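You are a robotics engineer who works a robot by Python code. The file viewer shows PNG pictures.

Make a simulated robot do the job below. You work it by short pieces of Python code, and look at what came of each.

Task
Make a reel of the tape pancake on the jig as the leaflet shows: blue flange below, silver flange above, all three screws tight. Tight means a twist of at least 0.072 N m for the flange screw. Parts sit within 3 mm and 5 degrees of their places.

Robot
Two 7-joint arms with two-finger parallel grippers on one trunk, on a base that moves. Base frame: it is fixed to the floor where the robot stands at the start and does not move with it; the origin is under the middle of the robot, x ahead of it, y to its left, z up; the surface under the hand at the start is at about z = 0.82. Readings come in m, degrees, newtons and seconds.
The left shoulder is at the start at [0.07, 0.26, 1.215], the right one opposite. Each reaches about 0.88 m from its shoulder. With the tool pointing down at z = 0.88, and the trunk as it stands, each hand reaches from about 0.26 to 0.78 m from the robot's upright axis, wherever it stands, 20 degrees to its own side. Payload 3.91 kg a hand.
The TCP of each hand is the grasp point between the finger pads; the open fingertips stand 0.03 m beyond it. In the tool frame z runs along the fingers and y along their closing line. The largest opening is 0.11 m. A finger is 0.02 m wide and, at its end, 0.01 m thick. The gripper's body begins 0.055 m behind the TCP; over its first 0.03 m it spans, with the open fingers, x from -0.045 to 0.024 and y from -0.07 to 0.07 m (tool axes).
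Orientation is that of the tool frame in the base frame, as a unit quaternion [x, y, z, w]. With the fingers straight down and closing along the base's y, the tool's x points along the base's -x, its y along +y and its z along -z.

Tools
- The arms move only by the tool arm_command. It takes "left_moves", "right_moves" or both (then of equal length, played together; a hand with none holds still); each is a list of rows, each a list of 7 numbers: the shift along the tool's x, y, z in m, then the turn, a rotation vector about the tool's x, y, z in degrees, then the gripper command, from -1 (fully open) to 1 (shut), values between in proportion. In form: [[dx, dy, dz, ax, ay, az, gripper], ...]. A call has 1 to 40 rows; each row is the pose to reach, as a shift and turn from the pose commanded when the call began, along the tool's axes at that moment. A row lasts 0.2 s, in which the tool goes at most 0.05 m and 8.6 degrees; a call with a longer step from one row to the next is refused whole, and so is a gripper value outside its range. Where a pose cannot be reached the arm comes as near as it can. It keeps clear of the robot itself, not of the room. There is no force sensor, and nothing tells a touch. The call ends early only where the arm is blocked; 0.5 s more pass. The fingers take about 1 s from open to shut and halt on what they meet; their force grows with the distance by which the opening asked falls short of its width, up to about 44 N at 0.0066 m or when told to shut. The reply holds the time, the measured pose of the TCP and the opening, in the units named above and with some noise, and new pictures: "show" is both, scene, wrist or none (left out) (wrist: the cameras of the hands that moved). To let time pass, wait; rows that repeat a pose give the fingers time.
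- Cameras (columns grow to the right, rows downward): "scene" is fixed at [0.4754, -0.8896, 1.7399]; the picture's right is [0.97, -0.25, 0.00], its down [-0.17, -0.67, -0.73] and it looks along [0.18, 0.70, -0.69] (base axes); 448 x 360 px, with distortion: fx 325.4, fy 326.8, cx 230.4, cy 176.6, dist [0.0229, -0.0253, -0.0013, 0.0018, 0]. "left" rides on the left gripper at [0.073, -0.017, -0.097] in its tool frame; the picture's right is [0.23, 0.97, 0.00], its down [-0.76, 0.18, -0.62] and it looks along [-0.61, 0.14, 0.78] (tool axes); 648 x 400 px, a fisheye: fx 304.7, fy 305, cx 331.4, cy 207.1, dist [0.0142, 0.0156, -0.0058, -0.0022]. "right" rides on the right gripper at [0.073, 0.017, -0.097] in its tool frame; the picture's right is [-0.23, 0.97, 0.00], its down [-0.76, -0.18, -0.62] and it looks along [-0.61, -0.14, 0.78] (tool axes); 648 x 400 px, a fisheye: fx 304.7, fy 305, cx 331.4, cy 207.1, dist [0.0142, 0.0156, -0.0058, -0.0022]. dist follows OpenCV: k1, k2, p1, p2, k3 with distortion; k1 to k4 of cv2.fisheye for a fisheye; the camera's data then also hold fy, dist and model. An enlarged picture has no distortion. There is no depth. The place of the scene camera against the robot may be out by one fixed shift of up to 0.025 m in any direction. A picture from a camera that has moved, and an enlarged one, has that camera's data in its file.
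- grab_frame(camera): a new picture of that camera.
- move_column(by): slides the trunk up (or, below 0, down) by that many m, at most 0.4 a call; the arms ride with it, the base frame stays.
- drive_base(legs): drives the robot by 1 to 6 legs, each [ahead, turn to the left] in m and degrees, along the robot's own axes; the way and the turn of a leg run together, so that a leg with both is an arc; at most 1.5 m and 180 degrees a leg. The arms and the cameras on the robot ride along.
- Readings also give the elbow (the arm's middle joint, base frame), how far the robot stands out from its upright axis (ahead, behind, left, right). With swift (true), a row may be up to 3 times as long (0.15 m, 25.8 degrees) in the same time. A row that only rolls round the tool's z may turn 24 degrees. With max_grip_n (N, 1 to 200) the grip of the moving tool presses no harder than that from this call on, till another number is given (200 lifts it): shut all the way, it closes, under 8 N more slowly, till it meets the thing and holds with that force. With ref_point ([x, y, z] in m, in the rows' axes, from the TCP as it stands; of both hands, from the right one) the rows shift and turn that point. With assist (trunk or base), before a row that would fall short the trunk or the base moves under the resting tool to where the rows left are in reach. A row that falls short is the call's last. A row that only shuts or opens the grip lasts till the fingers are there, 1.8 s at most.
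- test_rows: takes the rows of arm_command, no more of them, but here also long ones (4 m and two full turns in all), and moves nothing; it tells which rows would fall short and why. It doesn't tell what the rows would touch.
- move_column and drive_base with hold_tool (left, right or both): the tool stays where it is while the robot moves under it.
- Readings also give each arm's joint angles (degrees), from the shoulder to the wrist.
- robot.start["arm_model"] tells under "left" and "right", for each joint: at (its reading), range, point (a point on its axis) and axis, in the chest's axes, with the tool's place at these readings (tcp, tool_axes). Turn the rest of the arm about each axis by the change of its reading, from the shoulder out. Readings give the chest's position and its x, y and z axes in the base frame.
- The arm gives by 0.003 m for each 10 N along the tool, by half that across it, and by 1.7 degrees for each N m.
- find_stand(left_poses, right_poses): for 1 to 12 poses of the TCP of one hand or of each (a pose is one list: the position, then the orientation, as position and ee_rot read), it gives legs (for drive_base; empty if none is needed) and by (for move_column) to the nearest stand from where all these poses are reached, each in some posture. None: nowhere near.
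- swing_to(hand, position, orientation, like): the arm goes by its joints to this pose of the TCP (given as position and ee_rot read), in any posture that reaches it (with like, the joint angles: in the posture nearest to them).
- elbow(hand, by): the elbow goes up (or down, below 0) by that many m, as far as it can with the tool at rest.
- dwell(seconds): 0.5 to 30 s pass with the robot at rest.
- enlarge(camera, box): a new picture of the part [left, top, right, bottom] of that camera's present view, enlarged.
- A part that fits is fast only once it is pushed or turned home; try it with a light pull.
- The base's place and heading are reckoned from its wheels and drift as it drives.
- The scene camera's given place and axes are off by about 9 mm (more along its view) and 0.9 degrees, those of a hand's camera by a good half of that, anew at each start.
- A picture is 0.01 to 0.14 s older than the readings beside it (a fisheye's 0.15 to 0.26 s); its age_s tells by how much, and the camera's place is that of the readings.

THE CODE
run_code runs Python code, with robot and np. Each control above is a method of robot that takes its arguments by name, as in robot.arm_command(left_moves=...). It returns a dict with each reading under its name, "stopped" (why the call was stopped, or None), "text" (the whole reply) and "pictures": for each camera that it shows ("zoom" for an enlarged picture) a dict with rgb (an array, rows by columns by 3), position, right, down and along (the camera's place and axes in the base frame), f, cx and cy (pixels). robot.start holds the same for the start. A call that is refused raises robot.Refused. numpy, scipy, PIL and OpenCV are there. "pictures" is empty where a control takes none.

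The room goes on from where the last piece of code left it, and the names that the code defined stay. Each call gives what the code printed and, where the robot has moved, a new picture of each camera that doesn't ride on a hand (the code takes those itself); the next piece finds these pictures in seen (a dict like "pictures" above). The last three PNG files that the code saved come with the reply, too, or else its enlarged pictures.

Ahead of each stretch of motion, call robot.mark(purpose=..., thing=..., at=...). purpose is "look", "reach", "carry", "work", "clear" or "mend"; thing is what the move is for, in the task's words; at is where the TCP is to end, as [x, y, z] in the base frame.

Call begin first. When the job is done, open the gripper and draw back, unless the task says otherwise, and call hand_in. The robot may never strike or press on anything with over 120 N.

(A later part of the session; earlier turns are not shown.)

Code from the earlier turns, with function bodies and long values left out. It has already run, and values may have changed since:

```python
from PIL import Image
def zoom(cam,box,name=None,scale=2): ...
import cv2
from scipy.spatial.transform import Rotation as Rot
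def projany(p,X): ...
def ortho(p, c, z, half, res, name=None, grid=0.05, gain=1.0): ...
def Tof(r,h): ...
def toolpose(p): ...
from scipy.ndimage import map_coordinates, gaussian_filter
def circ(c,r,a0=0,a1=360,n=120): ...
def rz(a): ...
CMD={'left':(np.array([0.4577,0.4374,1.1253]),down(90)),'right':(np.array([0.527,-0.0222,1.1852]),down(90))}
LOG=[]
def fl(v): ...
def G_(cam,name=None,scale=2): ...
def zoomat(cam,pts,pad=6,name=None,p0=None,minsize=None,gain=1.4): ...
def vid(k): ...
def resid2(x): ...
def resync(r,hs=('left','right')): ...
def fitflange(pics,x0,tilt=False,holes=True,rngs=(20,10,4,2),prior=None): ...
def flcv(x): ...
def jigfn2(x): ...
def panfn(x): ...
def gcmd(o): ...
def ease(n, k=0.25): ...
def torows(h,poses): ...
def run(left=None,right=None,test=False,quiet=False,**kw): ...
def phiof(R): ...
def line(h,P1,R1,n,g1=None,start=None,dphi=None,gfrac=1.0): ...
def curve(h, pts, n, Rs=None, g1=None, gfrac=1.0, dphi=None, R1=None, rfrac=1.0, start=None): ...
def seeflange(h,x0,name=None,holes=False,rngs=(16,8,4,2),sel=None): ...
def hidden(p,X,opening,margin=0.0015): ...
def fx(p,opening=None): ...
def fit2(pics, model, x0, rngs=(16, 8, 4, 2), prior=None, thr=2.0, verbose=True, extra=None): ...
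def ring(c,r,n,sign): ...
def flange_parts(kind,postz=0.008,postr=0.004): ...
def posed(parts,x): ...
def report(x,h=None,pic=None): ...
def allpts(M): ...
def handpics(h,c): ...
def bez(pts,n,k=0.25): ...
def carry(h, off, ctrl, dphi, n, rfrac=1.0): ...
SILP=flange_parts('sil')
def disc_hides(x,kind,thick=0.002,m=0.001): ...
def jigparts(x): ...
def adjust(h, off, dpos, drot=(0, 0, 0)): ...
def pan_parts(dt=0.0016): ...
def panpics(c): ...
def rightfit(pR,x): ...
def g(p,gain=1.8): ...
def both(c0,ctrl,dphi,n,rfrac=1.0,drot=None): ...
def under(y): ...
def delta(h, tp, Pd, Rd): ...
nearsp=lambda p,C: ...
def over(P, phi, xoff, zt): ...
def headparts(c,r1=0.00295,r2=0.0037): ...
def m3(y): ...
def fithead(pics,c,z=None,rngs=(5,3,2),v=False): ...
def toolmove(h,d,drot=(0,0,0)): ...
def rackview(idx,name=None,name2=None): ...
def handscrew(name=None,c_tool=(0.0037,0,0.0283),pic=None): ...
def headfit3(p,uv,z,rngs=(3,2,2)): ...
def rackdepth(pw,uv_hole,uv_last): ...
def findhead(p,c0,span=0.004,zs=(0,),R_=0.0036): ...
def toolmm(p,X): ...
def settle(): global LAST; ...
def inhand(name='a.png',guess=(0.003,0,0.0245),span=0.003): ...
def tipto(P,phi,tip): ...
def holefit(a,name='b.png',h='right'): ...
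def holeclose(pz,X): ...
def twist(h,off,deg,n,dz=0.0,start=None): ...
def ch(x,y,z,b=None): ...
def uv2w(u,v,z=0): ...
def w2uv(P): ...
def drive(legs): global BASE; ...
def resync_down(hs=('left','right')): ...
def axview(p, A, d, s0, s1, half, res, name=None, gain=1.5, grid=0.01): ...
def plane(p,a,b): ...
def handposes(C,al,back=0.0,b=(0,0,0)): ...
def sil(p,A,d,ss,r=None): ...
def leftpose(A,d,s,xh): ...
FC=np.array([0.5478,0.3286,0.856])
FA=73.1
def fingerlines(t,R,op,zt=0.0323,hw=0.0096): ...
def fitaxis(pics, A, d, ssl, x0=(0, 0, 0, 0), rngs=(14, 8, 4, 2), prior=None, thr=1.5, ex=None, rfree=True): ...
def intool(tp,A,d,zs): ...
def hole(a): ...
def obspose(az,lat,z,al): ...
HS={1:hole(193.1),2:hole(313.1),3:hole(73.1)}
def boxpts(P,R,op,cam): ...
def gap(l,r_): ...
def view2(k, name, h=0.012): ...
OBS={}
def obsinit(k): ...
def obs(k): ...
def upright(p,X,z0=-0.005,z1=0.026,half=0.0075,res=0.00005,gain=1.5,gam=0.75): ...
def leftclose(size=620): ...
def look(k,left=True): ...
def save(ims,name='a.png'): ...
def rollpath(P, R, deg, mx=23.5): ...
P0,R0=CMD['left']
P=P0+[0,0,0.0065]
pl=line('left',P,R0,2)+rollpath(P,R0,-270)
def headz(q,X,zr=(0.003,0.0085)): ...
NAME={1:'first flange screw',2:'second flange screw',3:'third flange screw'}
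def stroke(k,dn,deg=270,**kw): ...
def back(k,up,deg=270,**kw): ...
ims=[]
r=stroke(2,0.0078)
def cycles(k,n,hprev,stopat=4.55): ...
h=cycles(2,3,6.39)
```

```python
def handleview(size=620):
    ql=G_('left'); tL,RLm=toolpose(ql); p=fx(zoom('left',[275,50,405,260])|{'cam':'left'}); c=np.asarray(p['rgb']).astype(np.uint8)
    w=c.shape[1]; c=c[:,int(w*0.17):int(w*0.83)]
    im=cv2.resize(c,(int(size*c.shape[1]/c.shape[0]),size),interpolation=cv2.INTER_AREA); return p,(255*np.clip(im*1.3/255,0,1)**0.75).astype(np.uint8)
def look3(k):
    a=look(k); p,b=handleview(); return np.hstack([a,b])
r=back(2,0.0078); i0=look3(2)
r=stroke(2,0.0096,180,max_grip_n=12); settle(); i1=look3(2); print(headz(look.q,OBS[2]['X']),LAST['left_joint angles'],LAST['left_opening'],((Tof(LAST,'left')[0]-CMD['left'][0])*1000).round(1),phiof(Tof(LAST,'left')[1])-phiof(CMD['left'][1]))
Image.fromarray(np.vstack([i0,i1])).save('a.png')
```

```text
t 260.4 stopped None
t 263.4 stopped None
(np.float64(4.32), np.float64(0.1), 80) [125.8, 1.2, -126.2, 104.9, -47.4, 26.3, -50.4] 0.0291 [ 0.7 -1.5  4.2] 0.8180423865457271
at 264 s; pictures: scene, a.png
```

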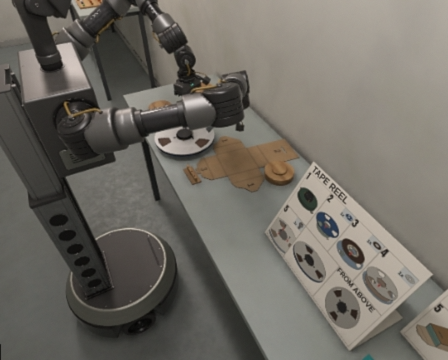

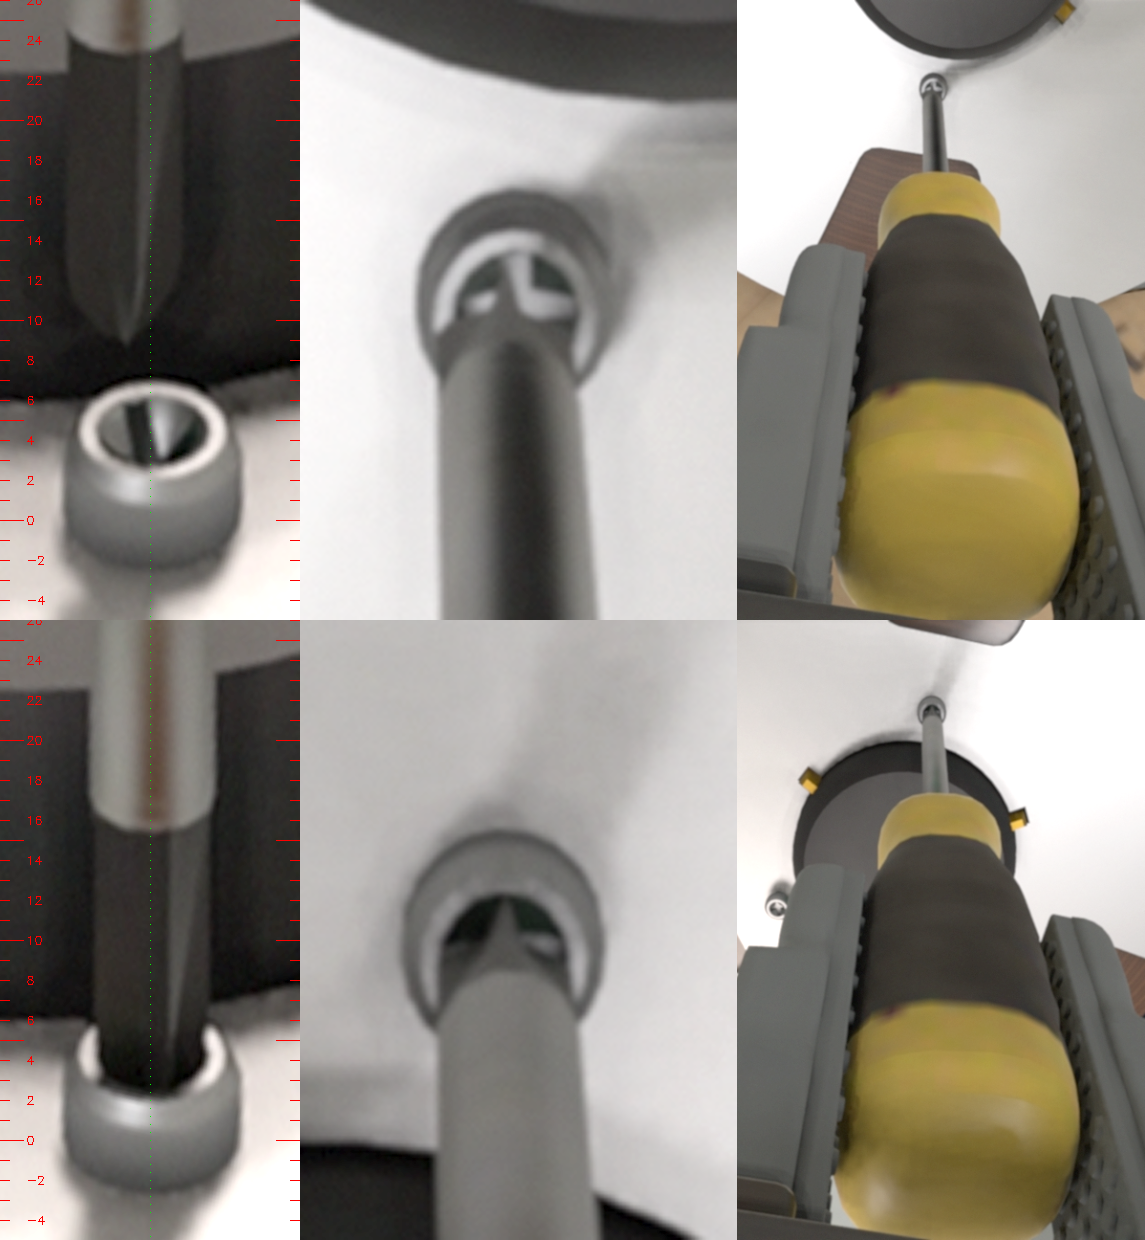

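```python
def status(k):
    t,R=Tof(LAST,'left'); print('head',[float(v) for v in headz(look.q,OBS[k]['X'])],'j7',LAST['left_joint angles'][6],'open',LAST['left_opening'],'err',((t-CMD['left'][0])*1000).round(1),'lag %.2f'%((phiof(R)-phiof(CMD['left'][1])+180)%360-180),'shift',look.q['shift'])
def turn(k,deg,n,dz=0,**kw):
    P0,R0=CMD['left']; robot.mark(purpose='work',thing=NAME[k],at=fl(P0-[0,0,dz]))
    r=run(left=[(P0-[0,0,dz*s],R0@rz(deg*s),1.0) for s in ease(n)],quiet=True,**kw); settle(); return r
r=turn(2,40,5); i2=look3(2); status(2)
Image.fromarray(np.vstack([i1,i2])).save('a.png')
```

```text
t 265.3 stopped None
head [4.23, 0.0, 67.0] j7 -89.6 open 0.0294 err [ 1.1 -1.1  4. ] lag 0.97 shift [-0.5 -2.6]
at 266 s; pictures: scene, a.png
```

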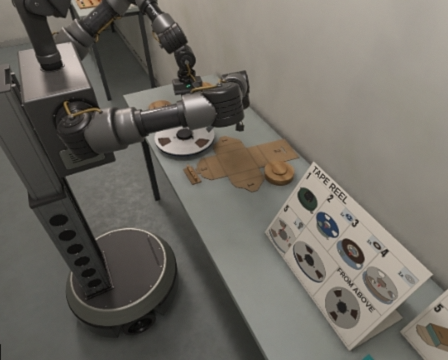

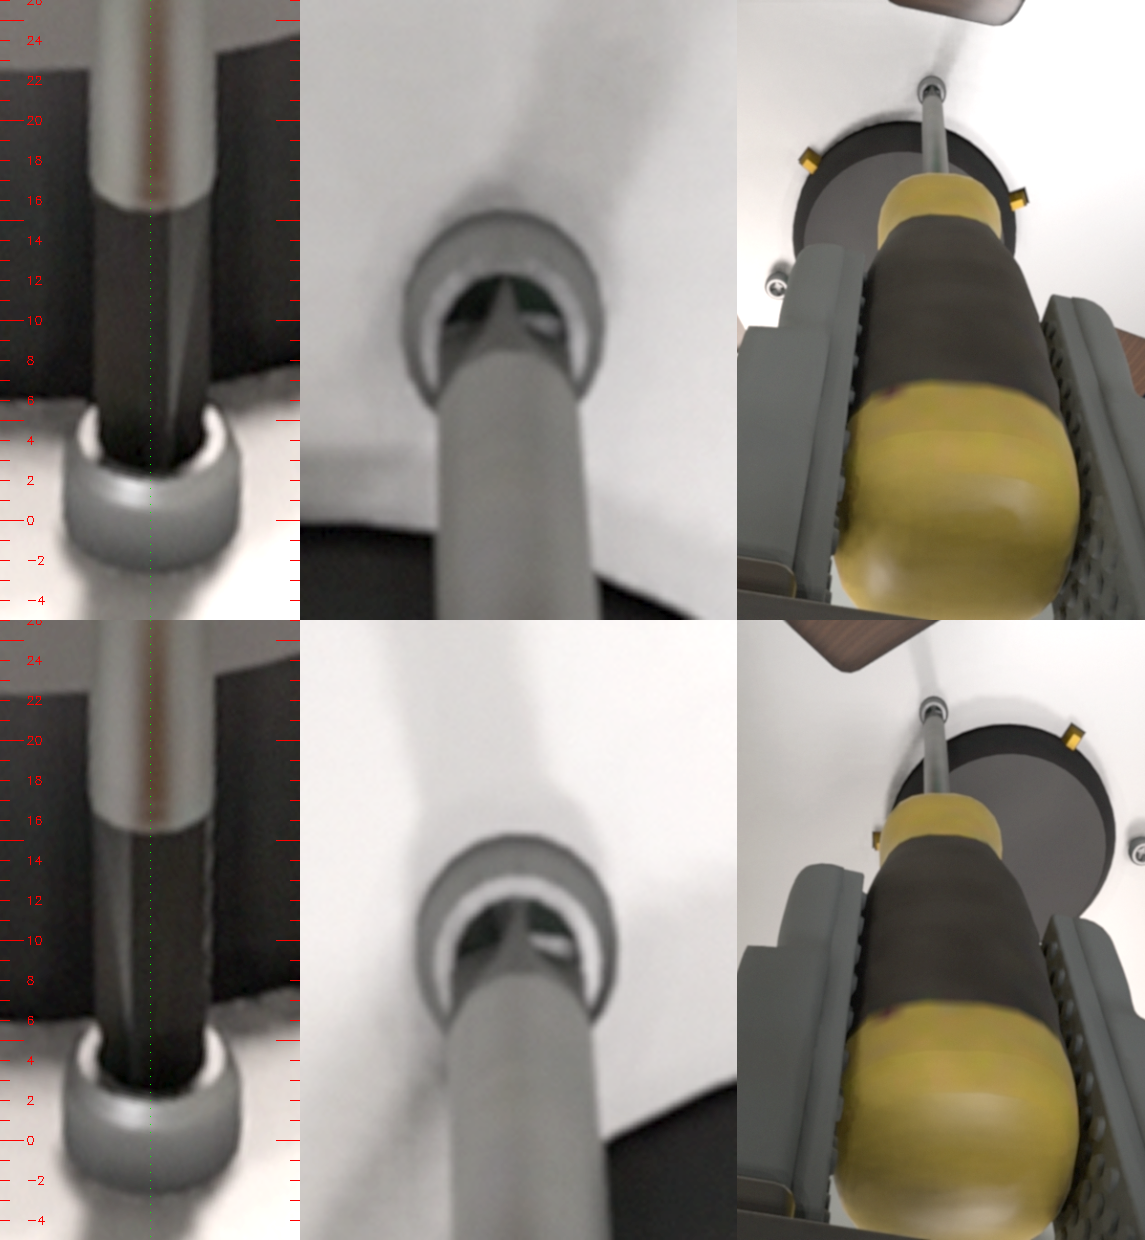

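```python
for L in LOG[-16:]:
    t,R=Tof(L,'left'); print(L['t'],round(phiof(R),2),L['left_joint angles'],L['left_opening'],t[2])
def handyaw(n=2):
    out=[]
    for i in range(n):
        q=G_('left'); pp=[fx(zoomat('left',circ(FC,0.115),2,p0=q))]
        def hid(p,C):
            t,R=p['tool']; o=R.T@(p['position']-t); D=(C-t)@R-o; h=nearsp(p,C)
            for z,r_ in[(z,0.018) for z in np.linspace(-0.03,0.075,12)]+[(z,0.005) for z in np.linspace(0.075,0.18,12)]:
                X=o+D*((z-o[2])/D[:,2])[:,None]; h|=np.hypot(X[:,0],X[:,1])<r_
            return h
        x=fit2(pp,lambda x:posed(SILP[:1]+[(C,N) for C,N in SILP[2:]],x),[*FC,FA/1000,0,0],rngs=(20,12,6,3,2),extra=hid,prior=lambda x:[x[4]/0.01,x[5]/0.01],verbose=False)
        t,R=pp[0]['tool']; M=Rot.from_rotvec([x[4],x[5],0]).as_matrix()@rz(x[3]*1000-73.1); Rf=M.T@R
        out.append([phiof(Rf),*(np.degrees(Rf[:2,2])),*((M.T@(t-x[:3]))*1000)])
    o=np.mean(out,0); print('hand against flange: phi %.2f (asked %.2f, lag %.2f) lean %s tcp mm %s spread %.2f'%(o[0],phiof(CMD['left'][1]),(o[0]-phiof(CMD['left'][1])+180)%360-180,o[1:3].round(2),o[3:].round(2),np.ptp(np.array(out)[:,0]))); return o
y0=handyaw(3)
```

```text
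214.4 -76.88 [102.7, 28.3, -99.7, 123.4, -36.7, 1.8, 8.4] 0.029 1.0593
215.2 -76.82 [102.7, 28.2, -99.7, 123.4, -36.8, 1.8, 8.5] 0.029 1.0589
219.9 30.92 [117.6, 6.5, -107.9, 102.4, -69.8, 23.6, 113.4] 0.029 1.0594
221.8 20.11 [116.1, 6.1, -109.5, 102.7, -68.2, 21.8, 103.0] 0.029 1.0406
225.8 129.88 [127.9, 0.6, -128.9, 105.9, -43.4, 26.7, -139.9] 0.029 1.0372
230.0 39.84 [116.6, 6.2, -109.5, 102.8, -67.9, 22.2, 122.8] 0.029 1.0439
234.0 129.62 [127.2, 0.5, -127.8, 105.2, -45.2, 26.9, -140.7] 0.029 1.0366
237.8 40.2 [115.9, 6.3, -108.8, 103.0, -68.8, 21.3, 123.3] 0.029 1.0414
241.7 129.77 [128.8, -0.7, -130.9, 105.8, -41.0, 27.1, -139.2] 0.029 1.0361
245.5 39.84 [115.2, 6.6, -108.0, 102.8, -69.7, 20.9, 122.6] 0.029 1.0419
249.3 129.77 [127.5, 0.3, -128.6, 105.5, -44.2, 26.7, -140.4] 0.029 1.0364
253.0 40.1 [115.3, 6.5, -108.2, 102.8, -69.4, 21.0, 123.0] 0.029 1.0416
256.8 129.52 [128.0, -0.2, -129.8, 105.3, -42.7, 27.2, -140.3] 0.029 1.0359
260.4 39.95 [114.3, 6.7, -106.4, 102.3, -71.6, 20.8, 122.0] 0.029 1.0419
263.4 -139.18 [125.8, 1.2, -126.2, 104.9, -47.4, 26.3, -50.4] 0.0291 1.035
265.3 -178.95 [126.7, 0.5, -128.1, 105.0, -45.0, 26.6, -89.5] 0.0294 1.0348
hand against flange: phi -178.53 (asked 180.00, lag 1.47) lean [ 0.04 -0.62] tcp mm [ 32.51 -33.58 179.82] spread 0.00
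at 266 s; pictures: 568_zoom.png, 570_zoom.png, 572_zoom.png
```

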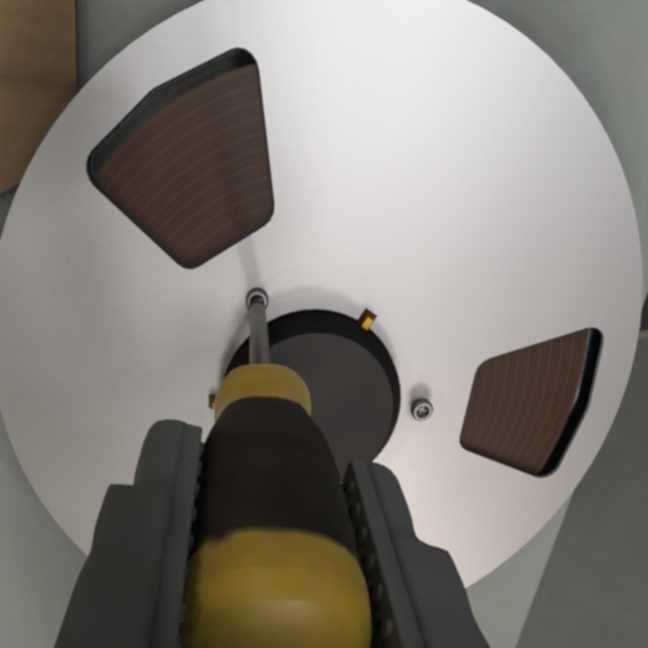

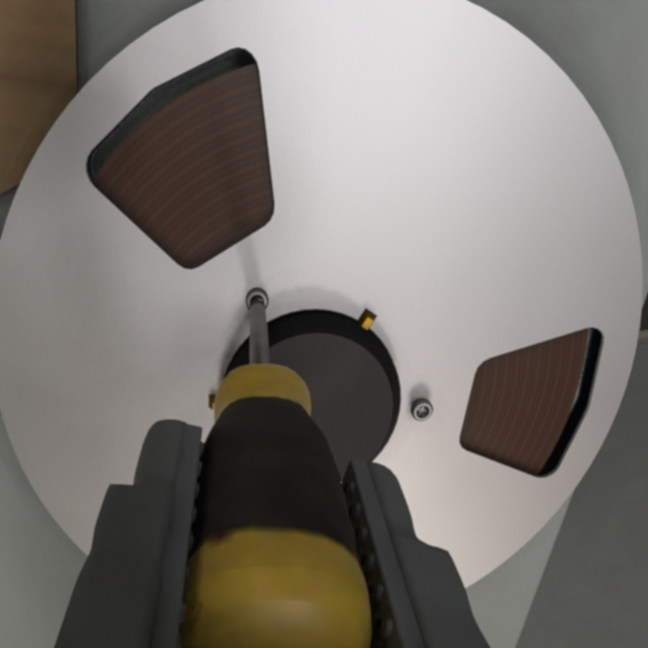

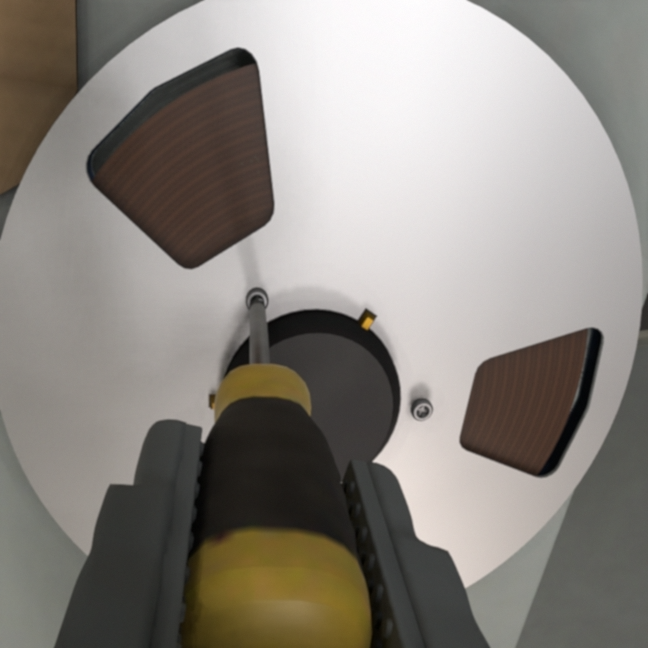

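```python
r=turn(2,-4,2); y1=handyaw(1); i3=look3(2); status(2)
Image.fromarray(np.vstack([i2,i3])).save('a.png')
```

```text
t 266.5 stopped None
hand against flange: phi -175.86 (asked -176.00, lag 0.14) lean [ 0.3  -0.36] tcp mm [ 31.66 -34.73 179.72] spread 0.00
head [4.35, 0.1, 70.0] j7 -86.7 open 0.0296 err [ 0.6 -1.4  4. ] lag -0.27 shift [-0.9 -2.6]
at 267 s; pictures: scene, a.png
```

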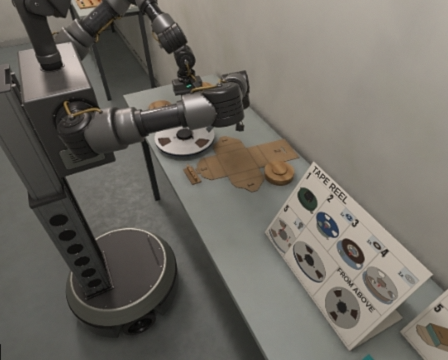

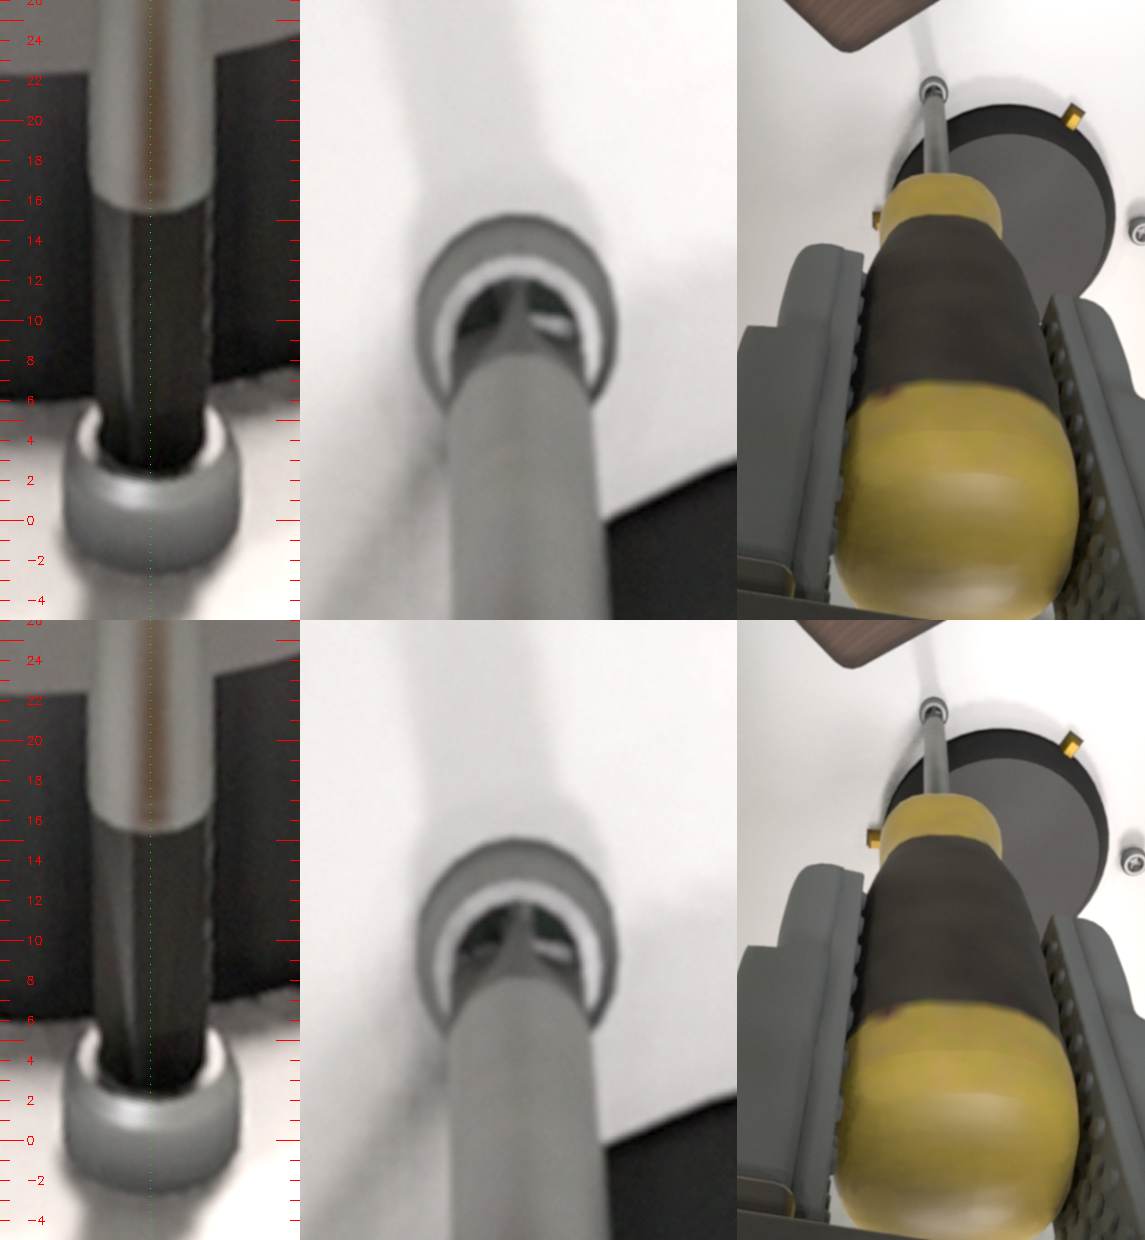

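```python
P0,R0=CMD['left']; P=P0+[0,0,0.016]
robot.mark(purpose='clear',thing='second flange screw',at=fl(P))
r=run(left=line('left',P,R0,3),quiet=True)
a=look(2); h=headz(look.q,OBS[2]['X']); print(h)
# crosses of all three screws from the left camera
ql=G_('left'); ims=[]
for k,zz in((2,0.0042),(3,0.0075),(1,0.0075)):
    p=fx(zoomat('left',[HS[k]+[0,0,zz]],1,p0=ql,minsize=100))
    try:
        c,rr,cs=findhead(p,HS[k]+[0,0,zz],0.006); print(k,c.round(4),rr)
    except Exception as e: c=HS[k]+[0,0,zz]; print(e)
    o=ortho(p,c,c[2],0.0062,0.00002,None,0,1.2)
    for an in range(0,360,30): cv2.circle(o,(int(310-290*np.sin(np.radians(an))),int(310-290*np.cos(np.radians(an)))),3,(255,255,0),-1)
    ims.append(o[:620,:620])
save([a]); save(ims,'b.png')
```

```text
t 268.0 stopped None
(np.float64(4.23), np.float64(0.1), 102)
2 [0.581  0.2939 0.8602] 0.003577610560756115
3 [0.56   0.3724 0.8635] 0.0036447411359435155
1 [0.5029 0.3182 0.8635] 0.0035711657891003986
at 268 s; pictures: scene, a.png, b.png
```

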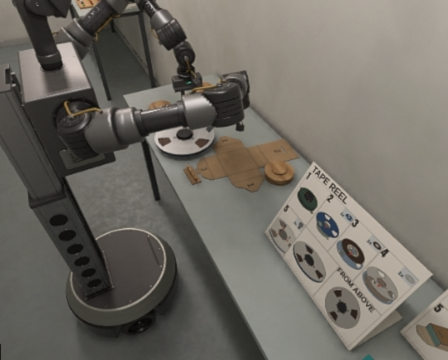

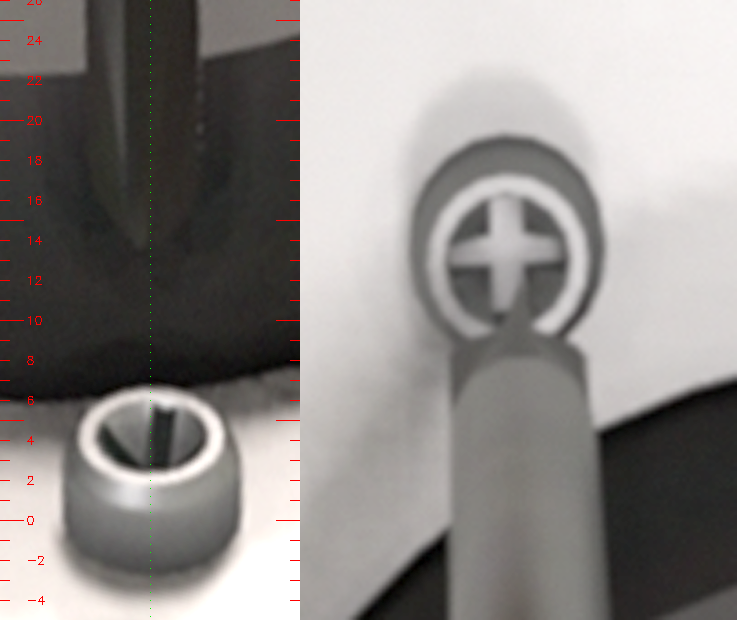

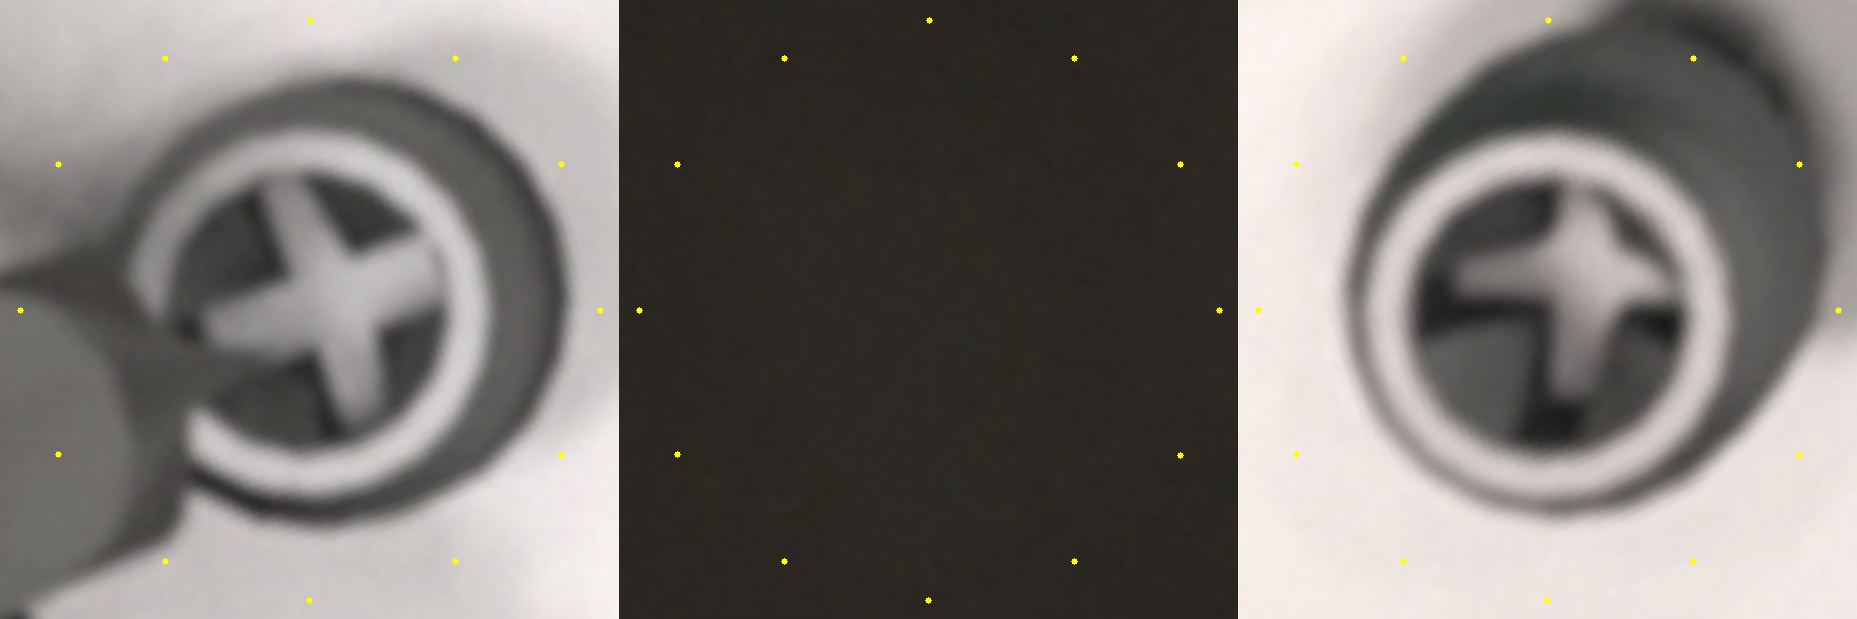

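```python
P0,R0=CMD['left']; XY2=P0.copy(); print(P0)
P=P0+HS[3]-HS[2]; P[2]=1.0465
pl=curve('left',[P0+[0,0.005,0.028],P+[0,-0.005,0.028],P],8,dphi=44)
pl+=rollpath(P,pl[-1][1],-(48+176-44))
print(np.round([p[2]-1.0331 for p,_,_ in pl[:8]],4),phiof(pl[-1][1]))
robot.mark(purpose='reach',thing='third flange screw',at=fl(P))
r=run(left=pl); settle()
obsinit(3); a=look(3); print(headz(look.q,OBS[3]['X'])); save([a])
```

```text
[0.5803 0.2939 1.0468]
[0.0177 0.0268 0.0329 0.0345 0.0327 0.0265 0.0174 0.0134] 47.999999999999964
t 272.0 stopped None
left [0.5612 0.3728 1.0489] phi 47.7 z [ 0.003 -0.003 -1.   ] open 0.0296 [118.1, 18.0, -111.7, 110.9, -68.6, 20.3, 126.2] err mm [-0.4 -1.2  2.4]
(np.float64(7.35), np.float64(-0.1), 67)
at 273 s; pictures: scene, a.png
```

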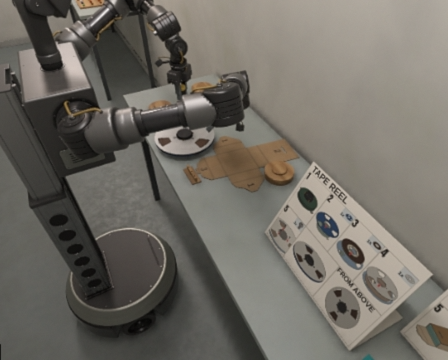

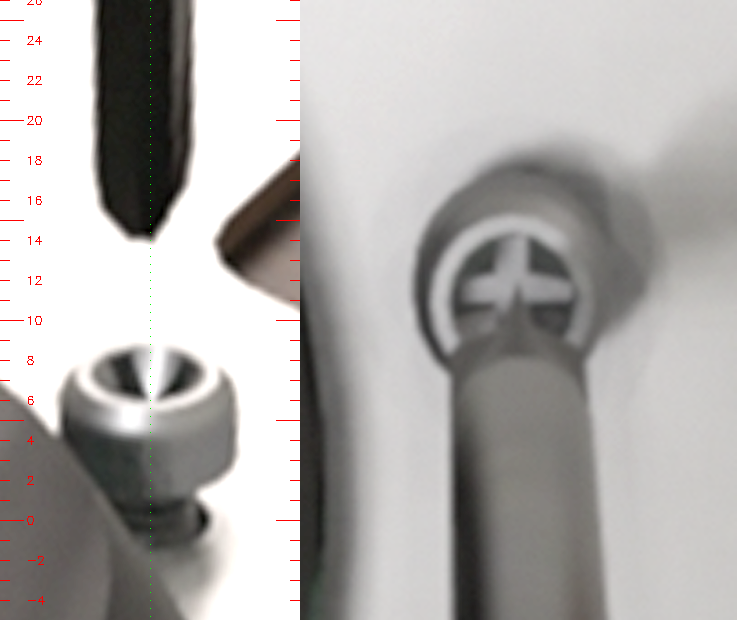

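```python
def lag(): return (phiof(Tof(LAST,'left')[1])-phiof(CMD['left'][1])+180)%360-180
r=stroke(3,0.0111); i0=look(3); status(3); h=headz(look.q,OBS[3]['X'])[0]
save([i0],'b.png')
def cycles(k,n,hprev,stopat=4.7,up=0.0072):
    ims=[]
    for i in range(n):
        r=back(k,up)
        if r['stopped']: break
        a=look(k,False)
        r=stroke(k,up+0.0006); ims+=[a,look(k,False)]; h=headz(look.q,OBS[k]['X']); status(k)
        if r['stopped'] or not(0.3<hprev-h[0]<0.95) or h[0]<stopat or lag()>0.4: break
        hprev=h[0]
    save(ims); return h[0]
if 0.3<7.35-h<0.95: h=cycles(3,3,h)
```

```text
t 276.3 stopped None
head [6.69, 0.0, 74.0] j7 -140.2 open 0.0292 err [-0.  -0.7  1.1] lag -0.35 shift [-1.9  0. ]
t 280.0 stopped None
t 283.9 stopped None
head [6.12, -0.2, 79.0] j7 -140.5 open 0.0292 err [-0.3 -1.4  0.7] lag -0.20 shift [ 0.5 -0.3]
t 287.8 stopped None
t 291.6 stopped None
head [5.49, 0.0, 75.0] j7 -139.8 open 0.0292 err [ 0.1 -0.6  2.6] lag 0.26 shift [-2.1 -0. ]
t 295.3 stopped None
t 299.1 stopped None
head [4.89, -0.1, 80.0] j7 -139.5 open 0.0292 err [-1.7 -1.3  1.7] lag 0.16 shift [-1.2 -0.2]
at 299 s; pictures: scene, b.png, a.png
```

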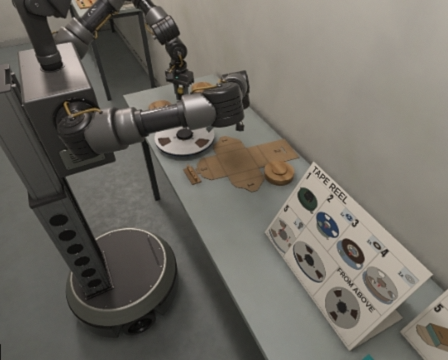

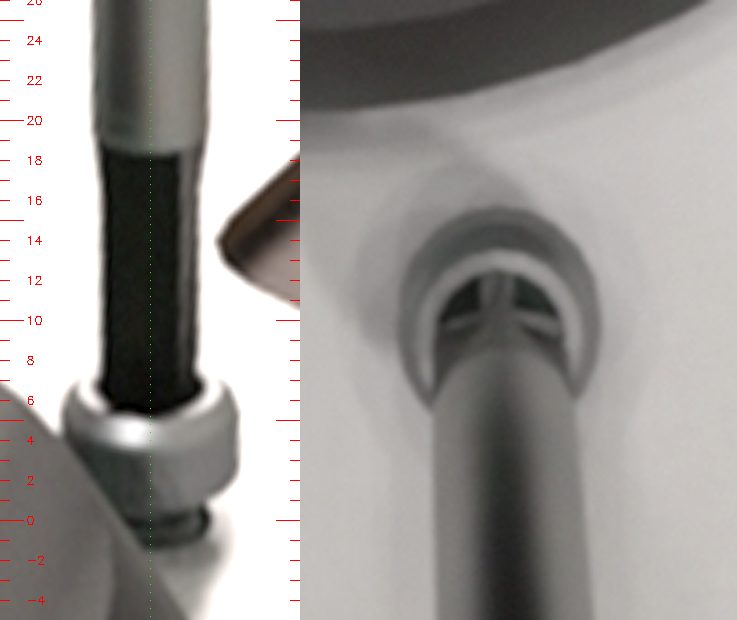

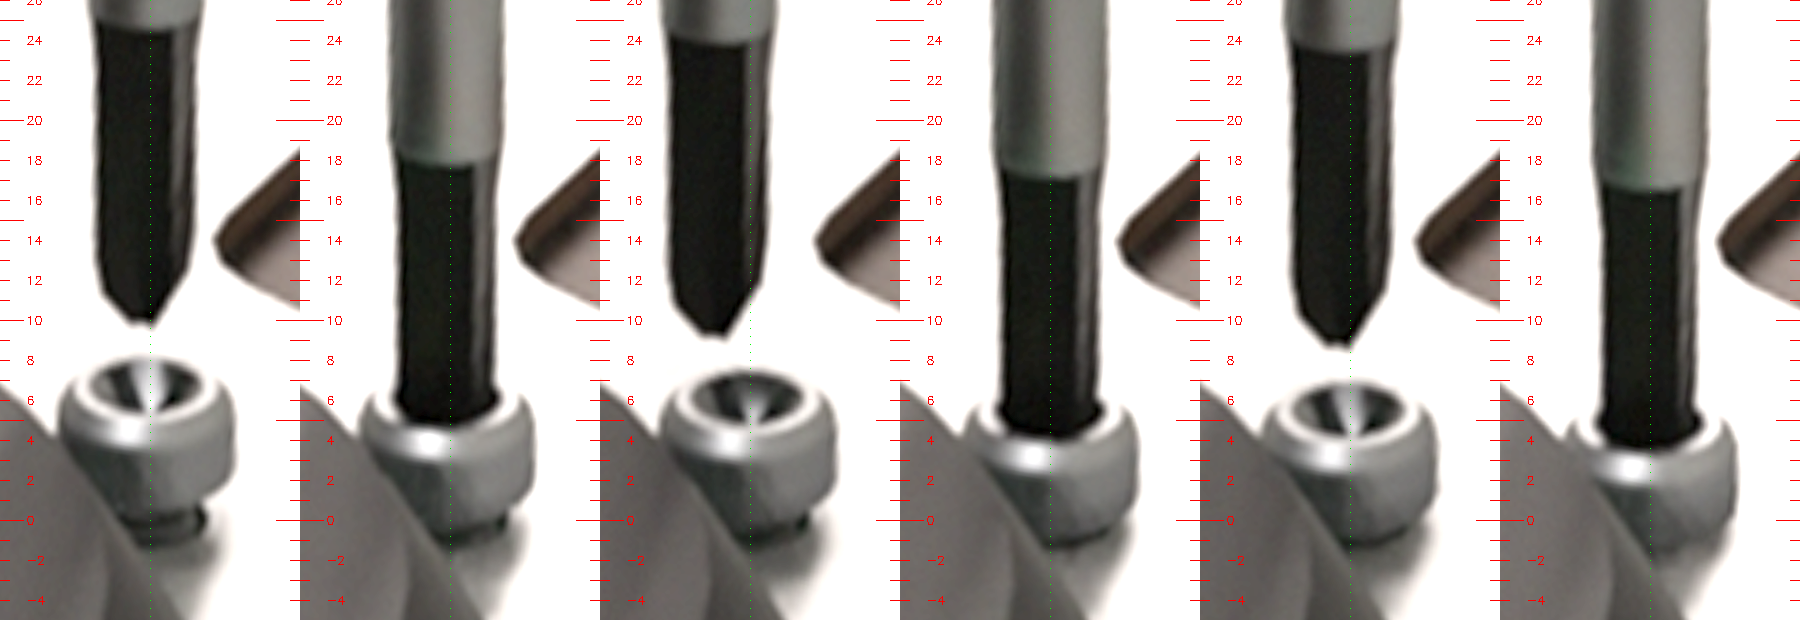

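```python
settle(); yb=handyaw(1)
r=back(3,0.0072); a=look(3,False)
r=stroke(3,0.0085); settle(); i1=look3(3); status(3); y1=handyaw(1)
save([a,i1])
```

```text
hand against flange: phi 138.54 (asked 138.00, lag 0.54) lean [ 0.46 -0.53] tcp mm [ 11.24  46.98 179.9 ] spread 0.00
t 303.4 stopped None
t 307.4 stopped None
head [4.29, -0.1, 73.0] j7 -140.8 open 0.0292 err [-0.1 -1.3  1.9] lag -0.46 shift [-1.5  0.1]
hand against flange: phi 138.03 (asked 138.00, lag 0.03) lean [ 0.21 -0.5 ] tcp mm [ 11.57  46.7  179.19] spread 0.00
at 308 s; pictures: scene, a.png
```

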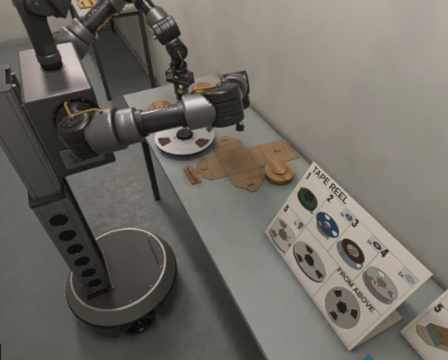

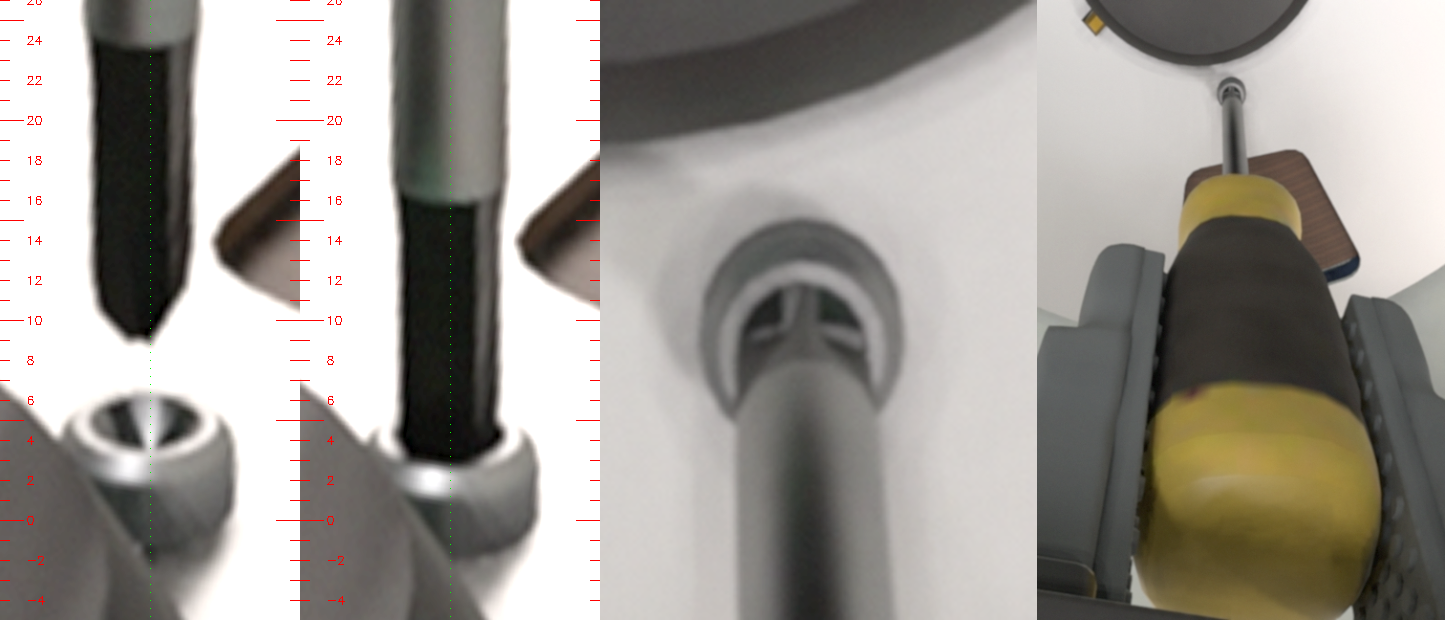

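```python
r=back(3,0.0076,180)
P0,R0=CMD['left']; P=P0-[0,0,0.0085]; robot.mark(purpose='work',thing=NAME[3],at=fl(P))
r=run(left=line('left',P,R0,3)+[(P,R0@rz(100*s),1.0) for s in ease(9)],quiet=True); settle()
i2=look3(3); status(3); y1=handyaw(1)
Image.fromarray(np.vstack([i1,i2])).save('a.png')
```

```text
t 310.6 stopped None
t 313.5 stopped None
head [4.11, -0.1, 69.0] j7 -61.8 open 0.0292 err [ 0.5 -2.3  2. ] lag 0.05 shift [-0.8 -0.2]
hand against flange: phi -141.47 (asked -142.00, lag 0.53) lean [ 0.91 -0.5 ] tcp mm [ 11.04  45.61 179.31] spread 0.00
at 314 s; pictures: scene, a.png
```

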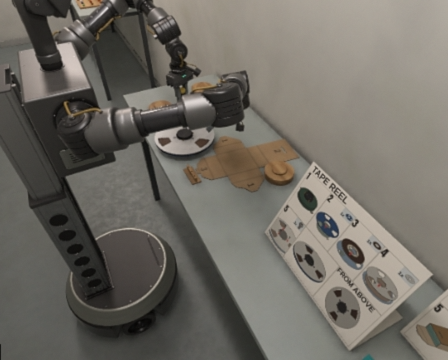

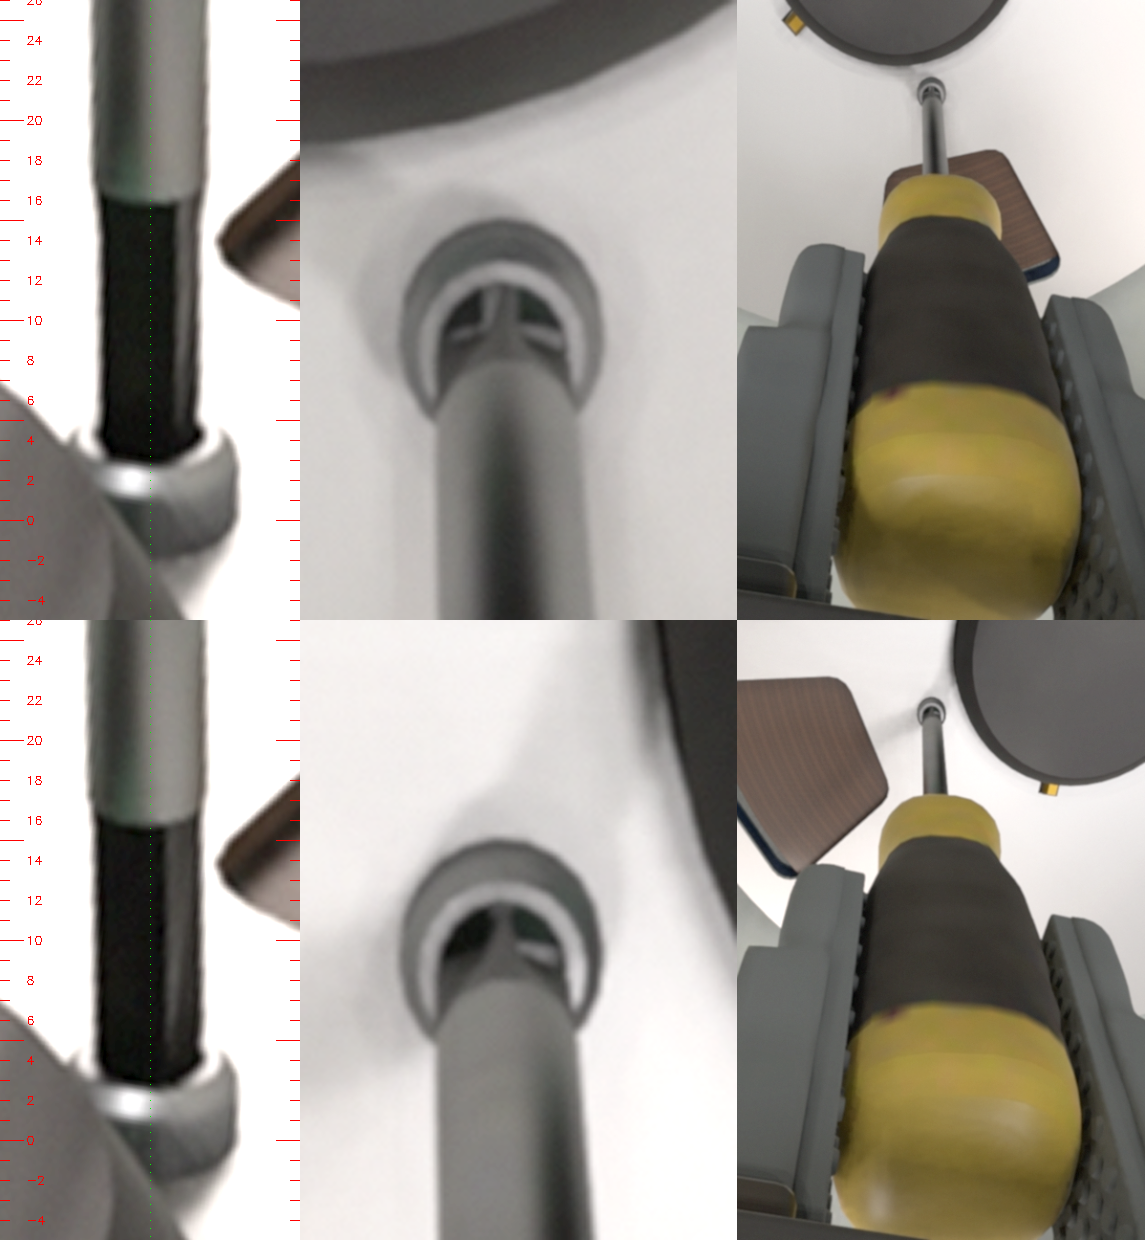

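```python
r=turn(3,45,5); i3=look3(3); status(3); y1=handyaw(1)
Image.fromarray(np.vstack([i2,i3])).save('a.png')
```

```text
t 315.4 stopped None
head [4.08, 0.0, 73.0] j7 -105.8 open 0.0292 err [ 0.6 -1.2  2.6] lag 0.35 shift [-2.3 -0.7]
hand against flange: phi 173.83 (asked 173.00, lag 0.83) lean [ 0.43 -0.26] tcp mm [ 11.76  45.15 179.21] spread 0.00
at 316 s; pictures: scene, a.png
```

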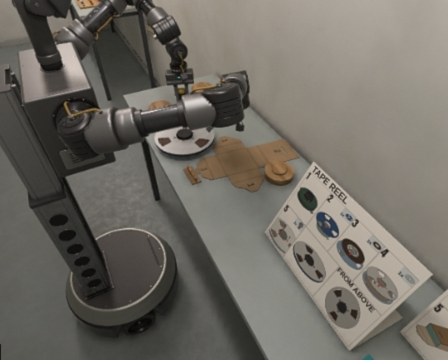

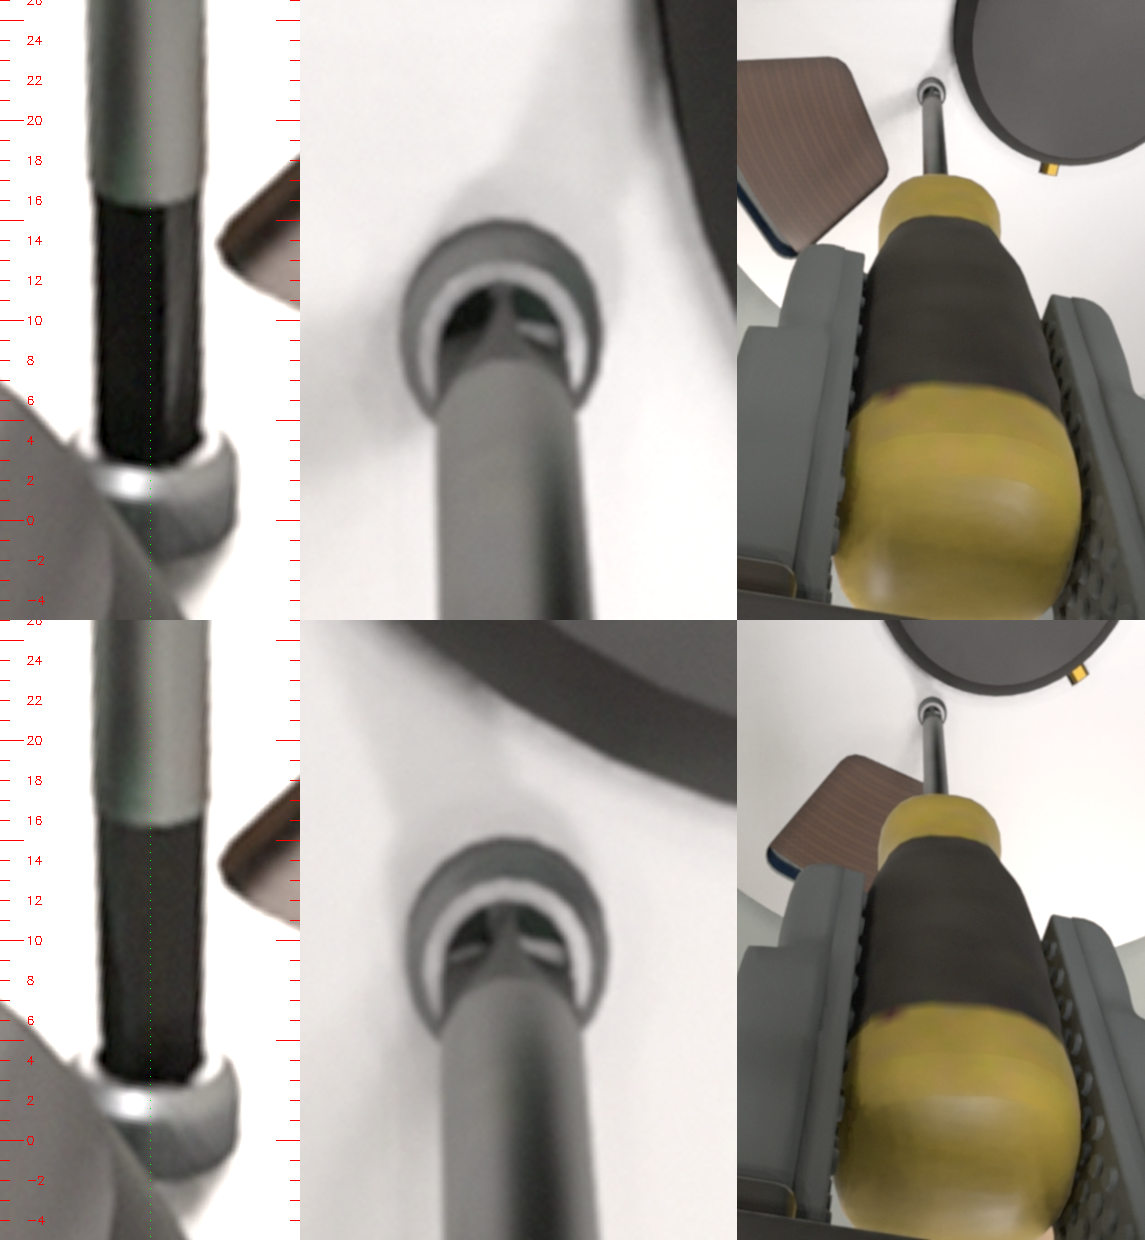

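```python
r=turn(3,50,6); i4=look3(3); status(3); y1=handyaw(1)
Image.fromarray(np.vstack([i3,i4])).save('a.png')
```

```text
t 317.7 stopped None
head [4.05, 0.0, 68.0] j7 -155.1 open 0.0311 err [-0.2 -1.5  2.4] lag 0.10 shift [-1.1 -0.9]
hand against flange: phi 123.87 (asked 123.00, lag 0.87) lean [ 0.   -0.26] tcp mm [ 11.23  44.96 178.79] spread 0.00
at 318 s; pictures: scene, a.png
```

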